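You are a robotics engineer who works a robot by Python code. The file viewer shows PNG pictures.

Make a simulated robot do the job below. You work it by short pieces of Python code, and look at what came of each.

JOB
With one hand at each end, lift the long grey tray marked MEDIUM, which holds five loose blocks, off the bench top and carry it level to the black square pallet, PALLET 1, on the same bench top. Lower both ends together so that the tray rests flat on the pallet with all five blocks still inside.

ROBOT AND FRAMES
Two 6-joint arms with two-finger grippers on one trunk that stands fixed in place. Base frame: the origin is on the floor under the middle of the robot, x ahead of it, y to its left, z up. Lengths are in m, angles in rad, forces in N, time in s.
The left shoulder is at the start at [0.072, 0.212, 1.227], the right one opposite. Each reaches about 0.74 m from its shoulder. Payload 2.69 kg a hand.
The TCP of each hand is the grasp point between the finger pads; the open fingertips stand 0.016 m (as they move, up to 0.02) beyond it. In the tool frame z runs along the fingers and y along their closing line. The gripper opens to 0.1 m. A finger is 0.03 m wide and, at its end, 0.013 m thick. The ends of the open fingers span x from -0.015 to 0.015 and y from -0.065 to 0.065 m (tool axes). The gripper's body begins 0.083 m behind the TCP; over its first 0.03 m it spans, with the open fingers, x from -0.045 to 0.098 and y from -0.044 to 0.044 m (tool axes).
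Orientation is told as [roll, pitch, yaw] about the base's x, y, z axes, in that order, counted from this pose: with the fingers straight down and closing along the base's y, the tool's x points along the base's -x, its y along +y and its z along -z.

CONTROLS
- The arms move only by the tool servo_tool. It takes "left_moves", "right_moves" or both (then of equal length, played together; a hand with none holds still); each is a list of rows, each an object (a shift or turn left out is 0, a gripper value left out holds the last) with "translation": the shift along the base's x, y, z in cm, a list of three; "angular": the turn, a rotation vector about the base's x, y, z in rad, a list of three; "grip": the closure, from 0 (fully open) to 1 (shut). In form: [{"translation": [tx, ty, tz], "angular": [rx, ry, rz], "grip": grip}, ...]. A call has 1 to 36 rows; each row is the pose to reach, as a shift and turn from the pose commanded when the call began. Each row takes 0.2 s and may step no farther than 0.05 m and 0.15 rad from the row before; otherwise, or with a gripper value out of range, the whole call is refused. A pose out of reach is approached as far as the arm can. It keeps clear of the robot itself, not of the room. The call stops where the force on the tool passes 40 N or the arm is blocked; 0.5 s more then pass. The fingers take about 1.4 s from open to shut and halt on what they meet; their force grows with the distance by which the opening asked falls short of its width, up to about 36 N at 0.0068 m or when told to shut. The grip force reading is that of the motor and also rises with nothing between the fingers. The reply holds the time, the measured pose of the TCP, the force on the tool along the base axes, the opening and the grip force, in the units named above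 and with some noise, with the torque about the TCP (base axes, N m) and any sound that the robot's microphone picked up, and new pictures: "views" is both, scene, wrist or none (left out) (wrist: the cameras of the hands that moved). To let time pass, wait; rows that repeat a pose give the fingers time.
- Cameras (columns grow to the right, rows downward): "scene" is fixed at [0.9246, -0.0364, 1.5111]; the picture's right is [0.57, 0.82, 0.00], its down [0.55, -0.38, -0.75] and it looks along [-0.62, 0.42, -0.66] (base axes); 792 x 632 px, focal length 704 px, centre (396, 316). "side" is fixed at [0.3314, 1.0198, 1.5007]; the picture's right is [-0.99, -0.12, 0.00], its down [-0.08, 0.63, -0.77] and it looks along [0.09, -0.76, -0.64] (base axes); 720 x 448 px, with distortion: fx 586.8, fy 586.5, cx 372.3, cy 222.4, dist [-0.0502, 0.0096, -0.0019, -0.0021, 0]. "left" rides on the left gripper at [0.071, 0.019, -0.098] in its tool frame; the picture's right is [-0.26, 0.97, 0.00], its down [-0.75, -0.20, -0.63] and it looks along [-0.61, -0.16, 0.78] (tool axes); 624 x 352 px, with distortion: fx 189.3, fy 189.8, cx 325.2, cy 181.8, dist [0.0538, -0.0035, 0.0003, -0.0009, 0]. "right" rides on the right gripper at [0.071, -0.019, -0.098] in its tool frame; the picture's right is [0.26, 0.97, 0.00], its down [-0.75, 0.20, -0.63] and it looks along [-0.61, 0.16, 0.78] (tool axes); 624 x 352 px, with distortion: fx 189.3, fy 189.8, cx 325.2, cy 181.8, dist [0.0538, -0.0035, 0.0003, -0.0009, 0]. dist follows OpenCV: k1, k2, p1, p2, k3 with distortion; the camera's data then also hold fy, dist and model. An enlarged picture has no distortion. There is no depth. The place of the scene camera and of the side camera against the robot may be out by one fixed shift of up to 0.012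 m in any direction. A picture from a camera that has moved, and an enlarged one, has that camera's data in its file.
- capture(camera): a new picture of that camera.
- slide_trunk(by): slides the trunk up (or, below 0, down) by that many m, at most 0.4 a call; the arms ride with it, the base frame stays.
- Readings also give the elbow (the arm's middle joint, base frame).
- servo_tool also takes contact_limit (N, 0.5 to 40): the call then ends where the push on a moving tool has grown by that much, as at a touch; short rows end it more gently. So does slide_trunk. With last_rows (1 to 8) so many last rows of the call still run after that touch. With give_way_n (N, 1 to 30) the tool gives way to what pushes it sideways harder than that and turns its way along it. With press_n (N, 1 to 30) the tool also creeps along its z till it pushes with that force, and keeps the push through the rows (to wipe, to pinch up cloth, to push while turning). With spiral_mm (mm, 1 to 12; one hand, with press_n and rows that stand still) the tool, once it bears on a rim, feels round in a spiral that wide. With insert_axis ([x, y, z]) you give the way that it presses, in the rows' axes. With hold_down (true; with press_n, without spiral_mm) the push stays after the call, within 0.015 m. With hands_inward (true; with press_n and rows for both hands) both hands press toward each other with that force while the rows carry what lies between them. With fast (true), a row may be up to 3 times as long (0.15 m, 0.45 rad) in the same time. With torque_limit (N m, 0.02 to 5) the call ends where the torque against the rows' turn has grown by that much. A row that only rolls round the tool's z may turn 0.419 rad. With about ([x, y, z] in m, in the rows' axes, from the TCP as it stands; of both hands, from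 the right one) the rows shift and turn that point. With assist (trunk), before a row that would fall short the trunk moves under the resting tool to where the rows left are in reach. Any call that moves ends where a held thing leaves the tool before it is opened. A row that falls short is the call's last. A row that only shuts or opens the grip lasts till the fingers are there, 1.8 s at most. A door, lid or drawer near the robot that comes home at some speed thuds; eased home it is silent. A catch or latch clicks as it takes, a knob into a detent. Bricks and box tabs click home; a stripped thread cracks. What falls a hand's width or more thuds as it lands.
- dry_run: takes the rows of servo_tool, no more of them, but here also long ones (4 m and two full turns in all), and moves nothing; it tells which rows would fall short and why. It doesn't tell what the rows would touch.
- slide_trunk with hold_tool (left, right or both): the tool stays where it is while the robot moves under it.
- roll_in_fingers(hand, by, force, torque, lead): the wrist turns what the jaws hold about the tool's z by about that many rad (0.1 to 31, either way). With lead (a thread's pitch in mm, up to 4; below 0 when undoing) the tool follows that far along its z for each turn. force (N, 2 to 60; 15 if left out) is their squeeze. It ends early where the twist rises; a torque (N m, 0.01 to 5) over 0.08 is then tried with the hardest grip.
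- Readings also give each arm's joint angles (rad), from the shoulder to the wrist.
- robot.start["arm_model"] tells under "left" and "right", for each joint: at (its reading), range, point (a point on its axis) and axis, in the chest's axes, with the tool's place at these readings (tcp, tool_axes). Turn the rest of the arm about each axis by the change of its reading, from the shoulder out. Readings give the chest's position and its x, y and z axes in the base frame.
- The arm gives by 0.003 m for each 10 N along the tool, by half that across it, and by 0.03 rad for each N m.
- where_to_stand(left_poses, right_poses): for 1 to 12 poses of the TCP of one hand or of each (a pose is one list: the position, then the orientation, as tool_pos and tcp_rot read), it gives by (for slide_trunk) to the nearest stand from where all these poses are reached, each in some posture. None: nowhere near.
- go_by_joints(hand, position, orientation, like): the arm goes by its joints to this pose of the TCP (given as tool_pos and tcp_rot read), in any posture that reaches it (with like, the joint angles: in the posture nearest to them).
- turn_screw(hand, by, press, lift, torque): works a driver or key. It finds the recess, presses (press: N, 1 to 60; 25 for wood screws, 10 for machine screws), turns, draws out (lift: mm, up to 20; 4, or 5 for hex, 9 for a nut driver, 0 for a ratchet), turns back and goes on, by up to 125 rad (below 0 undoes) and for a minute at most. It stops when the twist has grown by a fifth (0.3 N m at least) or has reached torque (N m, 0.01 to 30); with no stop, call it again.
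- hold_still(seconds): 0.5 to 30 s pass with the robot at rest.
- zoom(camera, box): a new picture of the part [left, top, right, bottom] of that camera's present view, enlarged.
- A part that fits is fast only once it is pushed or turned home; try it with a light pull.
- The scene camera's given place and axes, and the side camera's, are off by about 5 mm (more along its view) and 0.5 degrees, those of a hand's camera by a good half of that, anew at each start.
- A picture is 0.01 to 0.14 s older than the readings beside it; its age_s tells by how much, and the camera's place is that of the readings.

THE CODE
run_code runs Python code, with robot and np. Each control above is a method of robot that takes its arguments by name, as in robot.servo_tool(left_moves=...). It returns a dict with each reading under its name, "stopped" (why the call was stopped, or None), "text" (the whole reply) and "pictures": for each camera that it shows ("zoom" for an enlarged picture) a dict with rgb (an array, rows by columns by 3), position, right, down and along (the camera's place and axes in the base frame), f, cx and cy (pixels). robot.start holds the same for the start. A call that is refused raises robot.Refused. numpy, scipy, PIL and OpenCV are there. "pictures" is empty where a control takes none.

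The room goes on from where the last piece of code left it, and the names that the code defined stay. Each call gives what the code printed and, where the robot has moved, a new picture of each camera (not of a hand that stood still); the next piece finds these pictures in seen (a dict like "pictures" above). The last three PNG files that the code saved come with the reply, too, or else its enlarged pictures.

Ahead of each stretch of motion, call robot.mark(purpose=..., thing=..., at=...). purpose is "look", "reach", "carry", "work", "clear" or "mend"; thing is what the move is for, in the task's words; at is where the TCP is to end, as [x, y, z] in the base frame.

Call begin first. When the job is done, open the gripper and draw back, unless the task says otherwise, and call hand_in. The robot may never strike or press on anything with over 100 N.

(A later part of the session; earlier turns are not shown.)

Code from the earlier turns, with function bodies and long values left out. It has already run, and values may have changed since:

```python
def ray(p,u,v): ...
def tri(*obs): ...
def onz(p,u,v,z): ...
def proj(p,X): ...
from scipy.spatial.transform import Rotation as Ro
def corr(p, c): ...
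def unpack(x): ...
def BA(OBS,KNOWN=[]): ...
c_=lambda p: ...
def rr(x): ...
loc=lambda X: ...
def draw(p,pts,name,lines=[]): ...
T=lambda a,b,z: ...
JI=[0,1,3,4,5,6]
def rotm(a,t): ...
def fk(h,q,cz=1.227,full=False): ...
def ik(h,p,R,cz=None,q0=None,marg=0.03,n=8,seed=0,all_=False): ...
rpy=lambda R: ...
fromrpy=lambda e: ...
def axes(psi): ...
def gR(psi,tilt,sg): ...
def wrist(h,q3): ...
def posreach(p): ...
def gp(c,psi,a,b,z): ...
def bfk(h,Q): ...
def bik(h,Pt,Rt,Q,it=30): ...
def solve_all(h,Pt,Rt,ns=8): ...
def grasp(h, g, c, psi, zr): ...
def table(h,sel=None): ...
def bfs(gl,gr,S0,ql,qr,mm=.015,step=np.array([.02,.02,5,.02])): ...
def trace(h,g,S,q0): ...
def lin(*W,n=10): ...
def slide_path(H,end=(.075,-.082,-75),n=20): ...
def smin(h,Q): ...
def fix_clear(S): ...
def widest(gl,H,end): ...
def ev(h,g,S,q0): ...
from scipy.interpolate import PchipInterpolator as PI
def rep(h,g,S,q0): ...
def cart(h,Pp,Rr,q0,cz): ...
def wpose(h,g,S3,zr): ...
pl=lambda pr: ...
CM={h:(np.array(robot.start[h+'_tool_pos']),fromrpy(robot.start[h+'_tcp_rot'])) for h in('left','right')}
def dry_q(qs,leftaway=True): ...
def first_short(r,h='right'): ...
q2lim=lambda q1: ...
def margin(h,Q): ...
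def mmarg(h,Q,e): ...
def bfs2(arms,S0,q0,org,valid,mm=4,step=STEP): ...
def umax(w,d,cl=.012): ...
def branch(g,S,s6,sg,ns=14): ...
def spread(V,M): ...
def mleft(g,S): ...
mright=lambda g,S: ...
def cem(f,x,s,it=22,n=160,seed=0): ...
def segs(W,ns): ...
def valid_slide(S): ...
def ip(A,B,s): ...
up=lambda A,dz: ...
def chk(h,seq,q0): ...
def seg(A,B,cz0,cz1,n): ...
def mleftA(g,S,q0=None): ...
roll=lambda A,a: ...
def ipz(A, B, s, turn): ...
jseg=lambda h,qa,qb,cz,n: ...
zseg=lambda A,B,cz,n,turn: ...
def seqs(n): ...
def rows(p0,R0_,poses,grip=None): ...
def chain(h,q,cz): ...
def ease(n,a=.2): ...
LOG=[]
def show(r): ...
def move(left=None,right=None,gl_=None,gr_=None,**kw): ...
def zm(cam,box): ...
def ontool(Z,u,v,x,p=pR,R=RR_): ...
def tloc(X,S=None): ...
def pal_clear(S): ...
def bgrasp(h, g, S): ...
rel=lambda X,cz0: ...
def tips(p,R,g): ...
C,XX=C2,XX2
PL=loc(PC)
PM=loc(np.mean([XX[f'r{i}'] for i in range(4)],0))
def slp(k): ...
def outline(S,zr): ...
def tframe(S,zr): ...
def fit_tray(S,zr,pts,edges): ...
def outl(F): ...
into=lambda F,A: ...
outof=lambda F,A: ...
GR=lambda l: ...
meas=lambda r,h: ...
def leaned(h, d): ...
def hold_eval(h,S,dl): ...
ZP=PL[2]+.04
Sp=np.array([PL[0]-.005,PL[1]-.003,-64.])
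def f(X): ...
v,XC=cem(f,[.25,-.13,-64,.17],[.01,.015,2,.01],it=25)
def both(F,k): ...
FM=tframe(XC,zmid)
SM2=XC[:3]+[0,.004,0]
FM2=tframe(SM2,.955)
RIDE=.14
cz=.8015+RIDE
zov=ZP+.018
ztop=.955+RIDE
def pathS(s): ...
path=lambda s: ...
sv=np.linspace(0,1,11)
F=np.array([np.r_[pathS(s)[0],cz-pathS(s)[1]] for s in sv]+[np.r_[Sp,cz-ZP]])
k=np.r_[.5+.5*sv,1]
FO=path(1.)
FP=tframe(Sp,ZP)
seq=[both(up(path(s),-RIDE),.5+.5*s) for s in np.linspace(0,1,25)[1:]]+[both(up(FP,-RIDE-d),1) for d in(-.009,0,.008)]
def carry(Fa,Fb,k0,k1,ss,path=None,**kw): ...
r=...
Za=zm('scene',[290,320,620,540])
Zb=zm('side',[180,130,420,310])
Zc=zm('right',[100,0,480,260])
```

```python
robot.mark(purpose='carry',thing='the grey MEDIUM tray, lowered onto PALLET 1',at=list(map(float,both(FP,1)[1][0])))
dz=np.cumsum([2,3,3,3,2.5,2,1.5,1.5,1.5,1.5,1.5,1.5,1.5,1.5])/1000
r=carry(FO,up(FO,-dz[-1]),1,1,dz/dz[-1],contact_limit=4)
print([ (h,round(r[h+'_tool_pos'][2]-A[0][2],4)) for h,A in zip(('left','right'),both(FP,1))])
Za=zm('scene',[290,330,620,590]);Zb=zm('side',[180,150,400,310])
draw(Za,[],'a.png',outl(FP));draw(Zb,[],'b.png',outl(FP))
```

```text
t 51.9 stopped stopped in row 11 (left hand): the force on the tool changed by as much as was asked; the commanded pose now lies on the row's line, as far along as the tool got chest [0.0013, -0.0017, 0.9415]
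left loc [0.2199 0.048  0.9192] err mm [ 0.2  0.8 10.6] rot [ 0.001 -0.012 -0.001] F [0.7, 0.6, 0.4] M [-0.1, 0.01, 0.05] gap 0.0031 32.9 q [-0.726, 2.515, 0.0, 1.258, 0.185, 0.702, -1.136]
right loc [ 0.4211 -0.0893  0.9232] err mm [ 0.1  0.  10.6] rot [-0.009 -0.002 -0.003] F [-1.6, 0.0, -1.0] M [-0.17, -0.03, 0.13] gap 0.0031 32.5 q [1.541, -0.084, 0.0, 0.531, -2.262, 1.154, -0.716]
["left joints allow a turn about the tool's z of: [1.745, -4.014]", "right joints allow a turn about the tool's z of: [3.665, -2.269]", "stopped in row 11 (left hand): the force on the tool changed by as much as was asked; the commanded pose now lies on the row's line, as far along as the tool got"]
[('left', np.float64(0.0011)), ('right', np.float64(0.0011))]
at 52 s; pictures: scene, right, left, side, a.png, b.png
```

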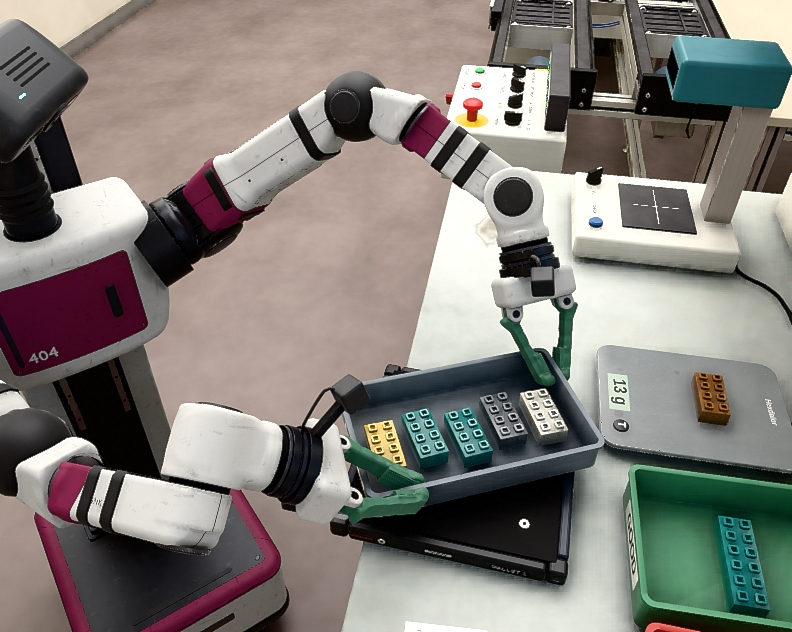

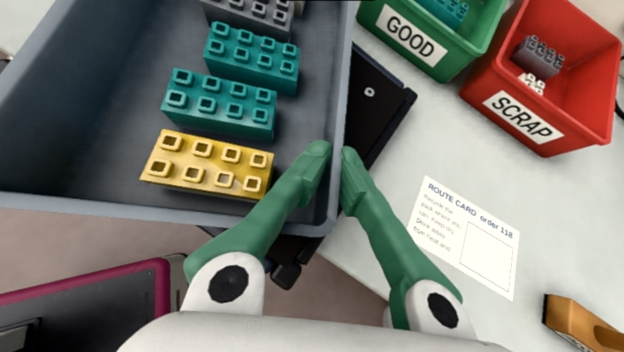

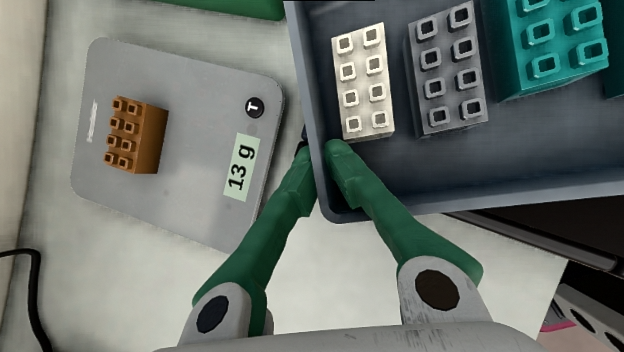

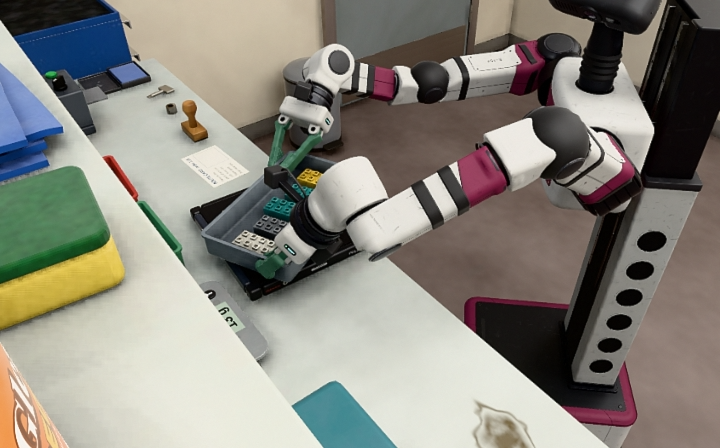

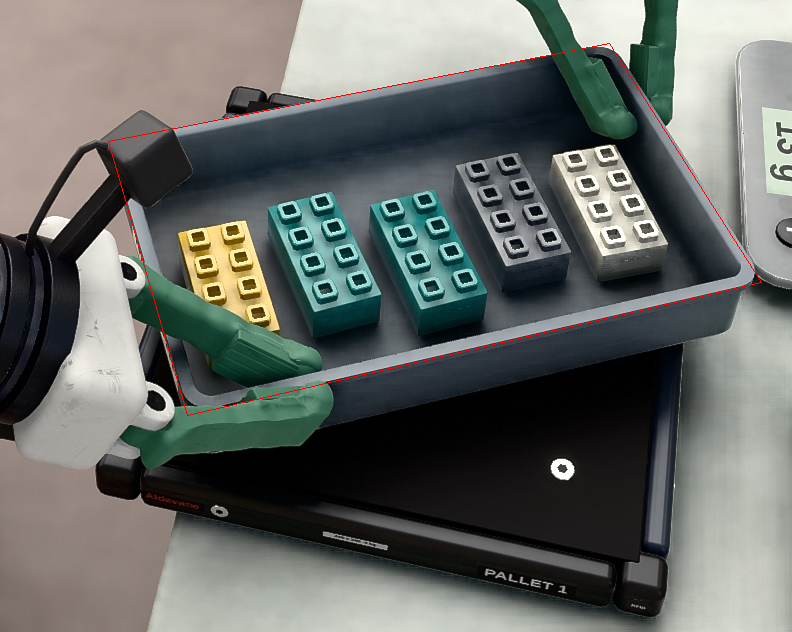

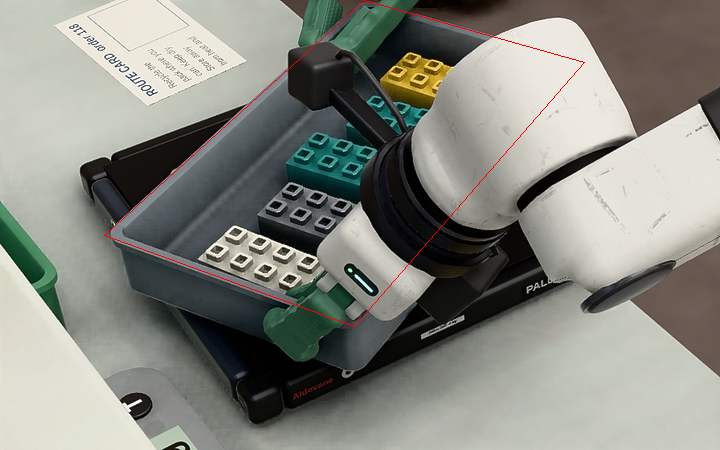

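```python
for h in CM:CM[h]=meas(r,h)
A,B=CM['left'],CM['right'];d=[-.0008,-.0016,-.0016,-.0016]
r=move([up(A,x) for x in d],[up(B,x) for x in d],contact_limit=10)
```

```text
t 52.9 stopped None chest [-0.0006, -0.0001, 0.9418]
left loc [0.2201 0.0465 0.9193] err mm [-0.9 -1.2  1.7] rot [-0.002  0.002 -0.002] F [0.9, -2.5, 1.4] M [-0.09, 0.08, 0.08] gap 0.0031 32.9 q [-0.724, 2.512, 0.0, 1.258, 0.178, 0.703, -1.131]
right loc [ 0.421  -0.0891  0.9228] err mm [0.1 0.3 1.2] rot [ 0.002 -0.    -0.   ] F [-0.4, 1.0, 0.4] M [-0.11, 0.0, 0.09] gap 0.0031 32.6 q [1.543, -0.084, 0.0, 0.525, -2.257, 1.15, -0.721]
["left joints allow a turn about the tool's z of: [1.745, -4.014]", "right joints allow a turn about the tool's z of: [3.665, -2.269]"]
at 53 s; pictures: scene, side
```

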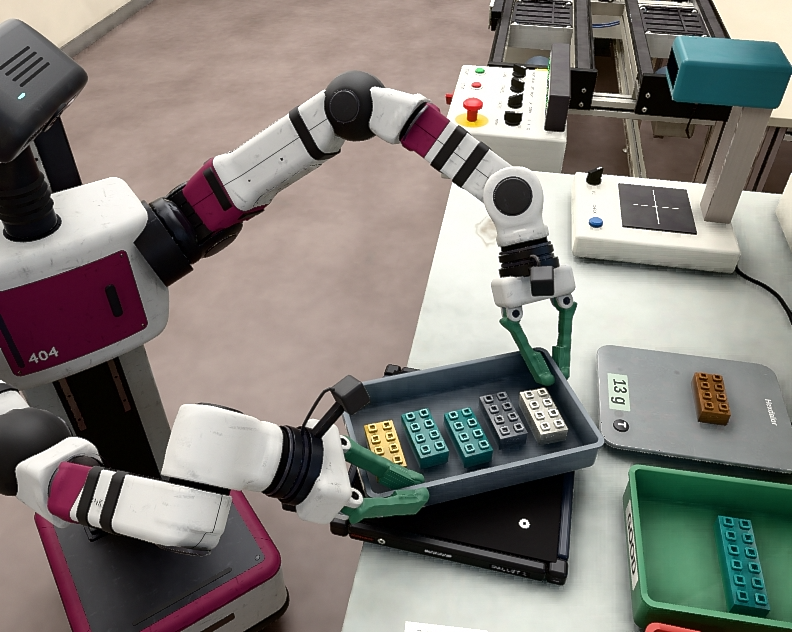

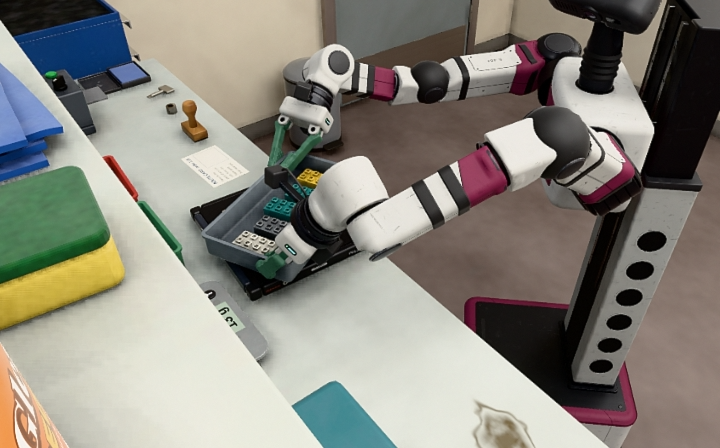

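```python
for h in CM:CM[h]=meas(r,h)
A,B=CM['left'],CM['right'];ua,wb=FP[1][:,0],FP[1][:,1];ez=np.array([0,0,1.])
tt=[0,.35,1]
dL=PI(tt,np.array([0*ez,-.016*wb+.042*ez-.001*ua,-.095*wb+.105*ez+.01*ua]));dR=PI(tt,np.array([0*ez,.03*ua+.036*ez+.001*wb,.115*ua+.085*ez+.01*wb]))
ss=ease(13,.3);Lp=[(A[0]+dL(s),A[1]) for s in ss];Rp=[(B[0]+dR(s),B[1]) for s in ss];g=np.interp(ss,[0,.45,1],[.82,.82,0])
print(chk('left',[(x,cz) for x in Lp],np.array(r['left_joint angles'])[JI])[:,6].round(),chk('right',[(x,cz) for x in Rp],np.array(r['right_joint angles'])[JI])[:,6].round())
d=robot.dry_run(left_moves=rows(*A,Lp),right_moves=rows(*B,Rp))['text'];print(d)
if 'every row' in d:
    robot.mark(purpose='clear',thing='the grey MEDIUM tray on PALLET 1',at=list(map(float,Rp[-1][0])))
    r=move([A],[B],.82,.82)
    ok=min(r['left_finger_gap'],r['right_finger_gap'])>.015 and max(np.linalg.norm(r[h+'_ft_force']) for h in CM)<2.5
    if ok:r=move(Lp,Rp,g,g)
    Za=zm('scene',[290,330,620,590]);Zb=zm('side',[180,150,400,310])
    draw(Za,[],'a.png',outl(FP));draw(Zb,[],'b.png',outl(FP))
```

```text
[13. 13. 15. 18. 22. 26. 32. 40. 42. 40. 38. 37. 36.] [ 9. 10. 12. 16. 20. 24. 29. 33. 38. 43. 46. 48. 49.]
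every row is in reach
t 53.8 stopped None chest [-0.0006, -0.0001, 0.9417]
left loc [0.218  0.047  0.9185] err mm [-1.2  1.8 -0.8] rot [0.002 0.    0.002] F [0.9, -0.5, 0.1] M [0.01, 0.02, 0.02] gap 0.0181 0.0 q [-0.726, 2.512, 0.0, 1.258, 0.18, 0.703, -1.133]
right loc [ 0.4208 -0.0899  0.9208] err mm [-0.7 -0.5 -2. ] rot [0. 0. 0.] F [-0.6, 1.2, 0.3] M [0.02, -0.01, 0.01] gap 0.0182 0.1 q [1.539, -0.086, 0.0, 0.525, -2.258, 1.148, -0.723]
["left joints allow a turn about the tool's z of: [1.745, -4.014]", "right joints allow a turn about the tool's z of: [3.665, -2.269]"]
t 56.8 stopped None chest [-0.0004, -0.0, 0.9417]
left loc [ 0.1385 -0.003   1.023 ] err mm [ 0.4  1.2 -1.3] rot [ 0.003 -0.001  0.003] F [0.2, -0.4, -0.5] M [-0.02, 0.01, 0.0] gap 0.0999 0.1 q [-0.089, 2.218, 0.0, 1.192, -0.565, 1.145, -0.693]
right loc [ 0.4815 -0.191   1.0048] err mm [-1.3 -2.9 -3. ] rot [0.003 0.003 0.005] F [-0.1, 0.2, 0.2] M [0.03, 0.01, 0.0] gap 0.1002 0.1 q [1.463, 0.171, 0.0, 1.011, -2.138, 1.552, -0.504]
["left joints allow a turn about the tool's z of: [2.269, -3.665]", "right joints allow a turn about the tool's z of: [3.491, -2.443]"]
at 57 s; pictures: scene, right, left, side, a.png, b.png
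```

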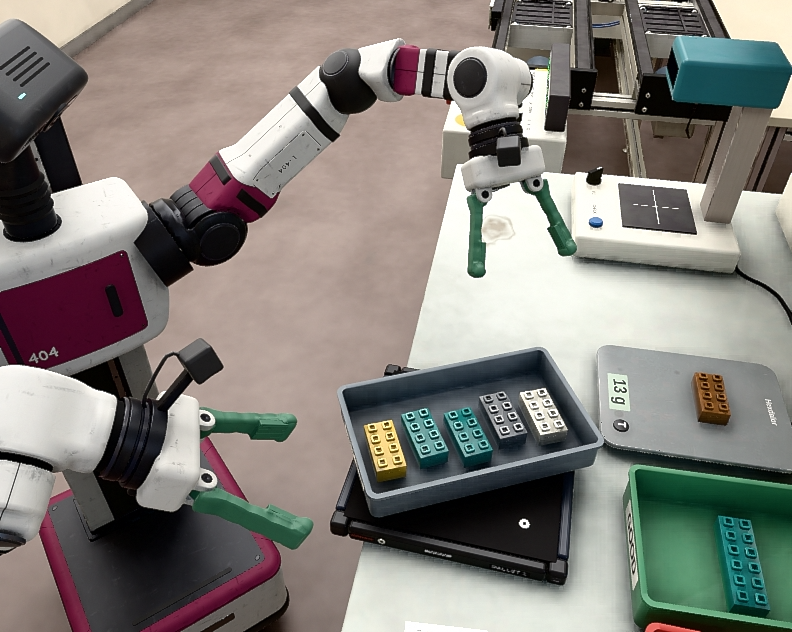

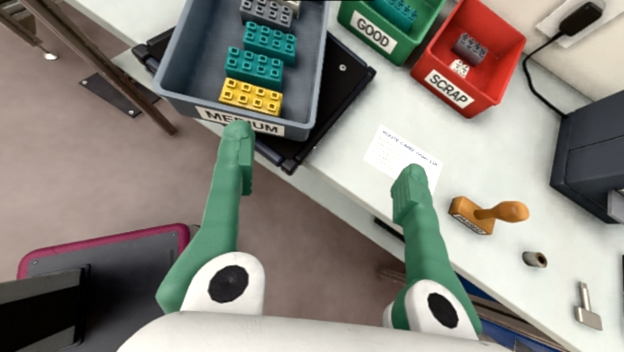

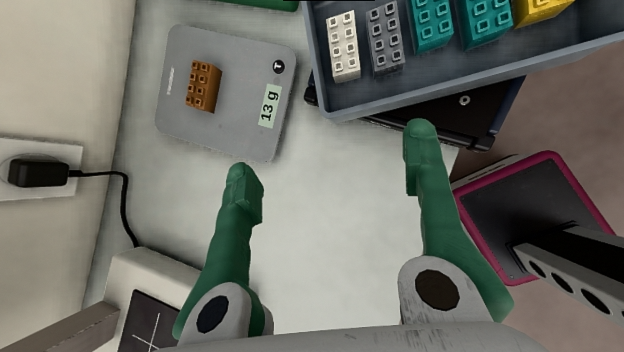

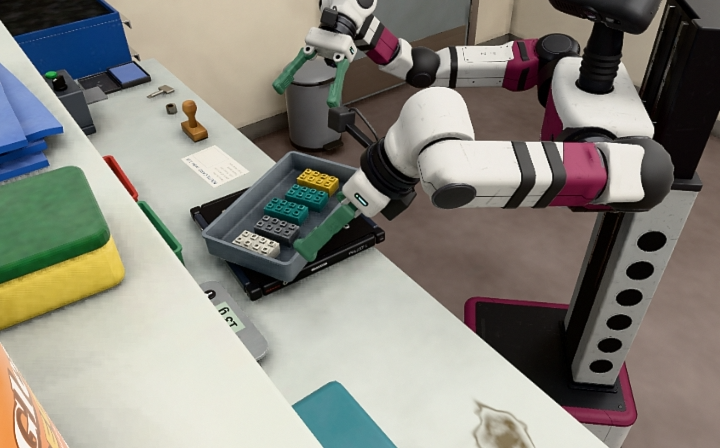

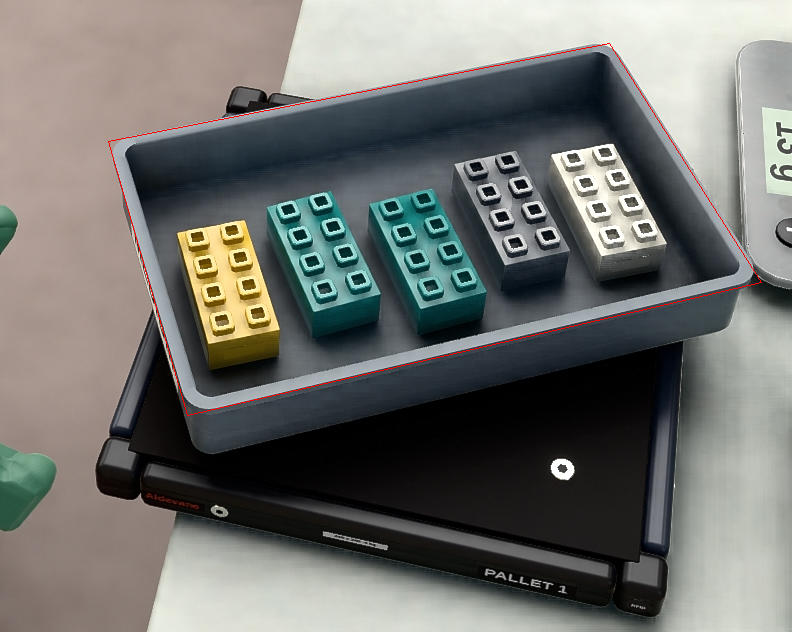

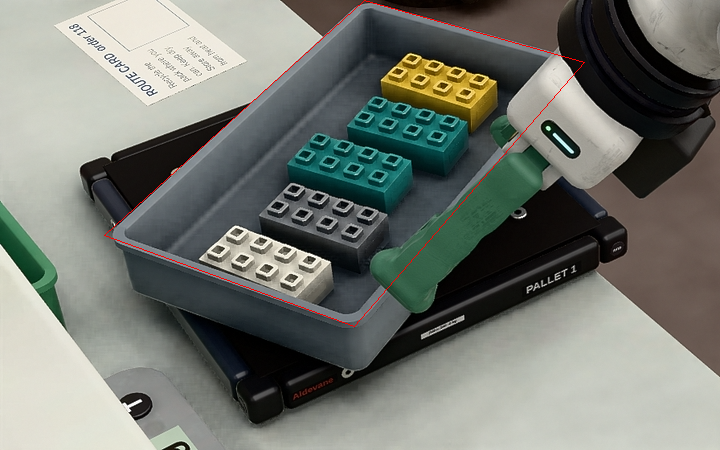

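```python
pts=[(Za,k,*uv) for k,uv in dict(w0=(605,152),w1=(644,227),w2=(572,158),w3=(611,233),g0=(507,160),g1=(546,235),g2=(475,166),g3=(513,243),y0=(233,230),y1=(258,313),y2=(197,236),y3=(222,320)).items()]
pts+=[(Zb,k,*uv) for k,uv in dict(w3=(237,233),w1=(217,252),w2=(311,259),w0=(291,278),g3=(294,190),g1=(277,208),g2=(370,211),g0=(353,230),y3=(413,60),y1=(398,74),y2=(480,81),y0=(465,96)).items()]
FF=fit_tray(Sp,ZP,pts,[]);print('from pins',loc(FF[0])-PL,'from pallet middle',loc(FF[0])-PM)
print('ring shift',onz(c_(Za),562,468,XX['r3'][2])-XX['r3'])
```

```text
centre [ 0.3163 -0.0446  0.9279] roll,pitch,dyaw [-0.43  0.22  0.29] rms 1.09 corner z [np.float64(0.9269), np.float64(0.928), np.float64(0.929), np.float64(0.9279)]
from pins [-0.0061 -0.0034  0.0402] from pallet middle [-0.0172 -0.0047  0.0444]
ring shift [-0.00038434  0.00032514 -0.00004679]
at 57 s; pictures: none, as the robot has not moved
```

Request:
hand_in()

```text
Handed in.
```

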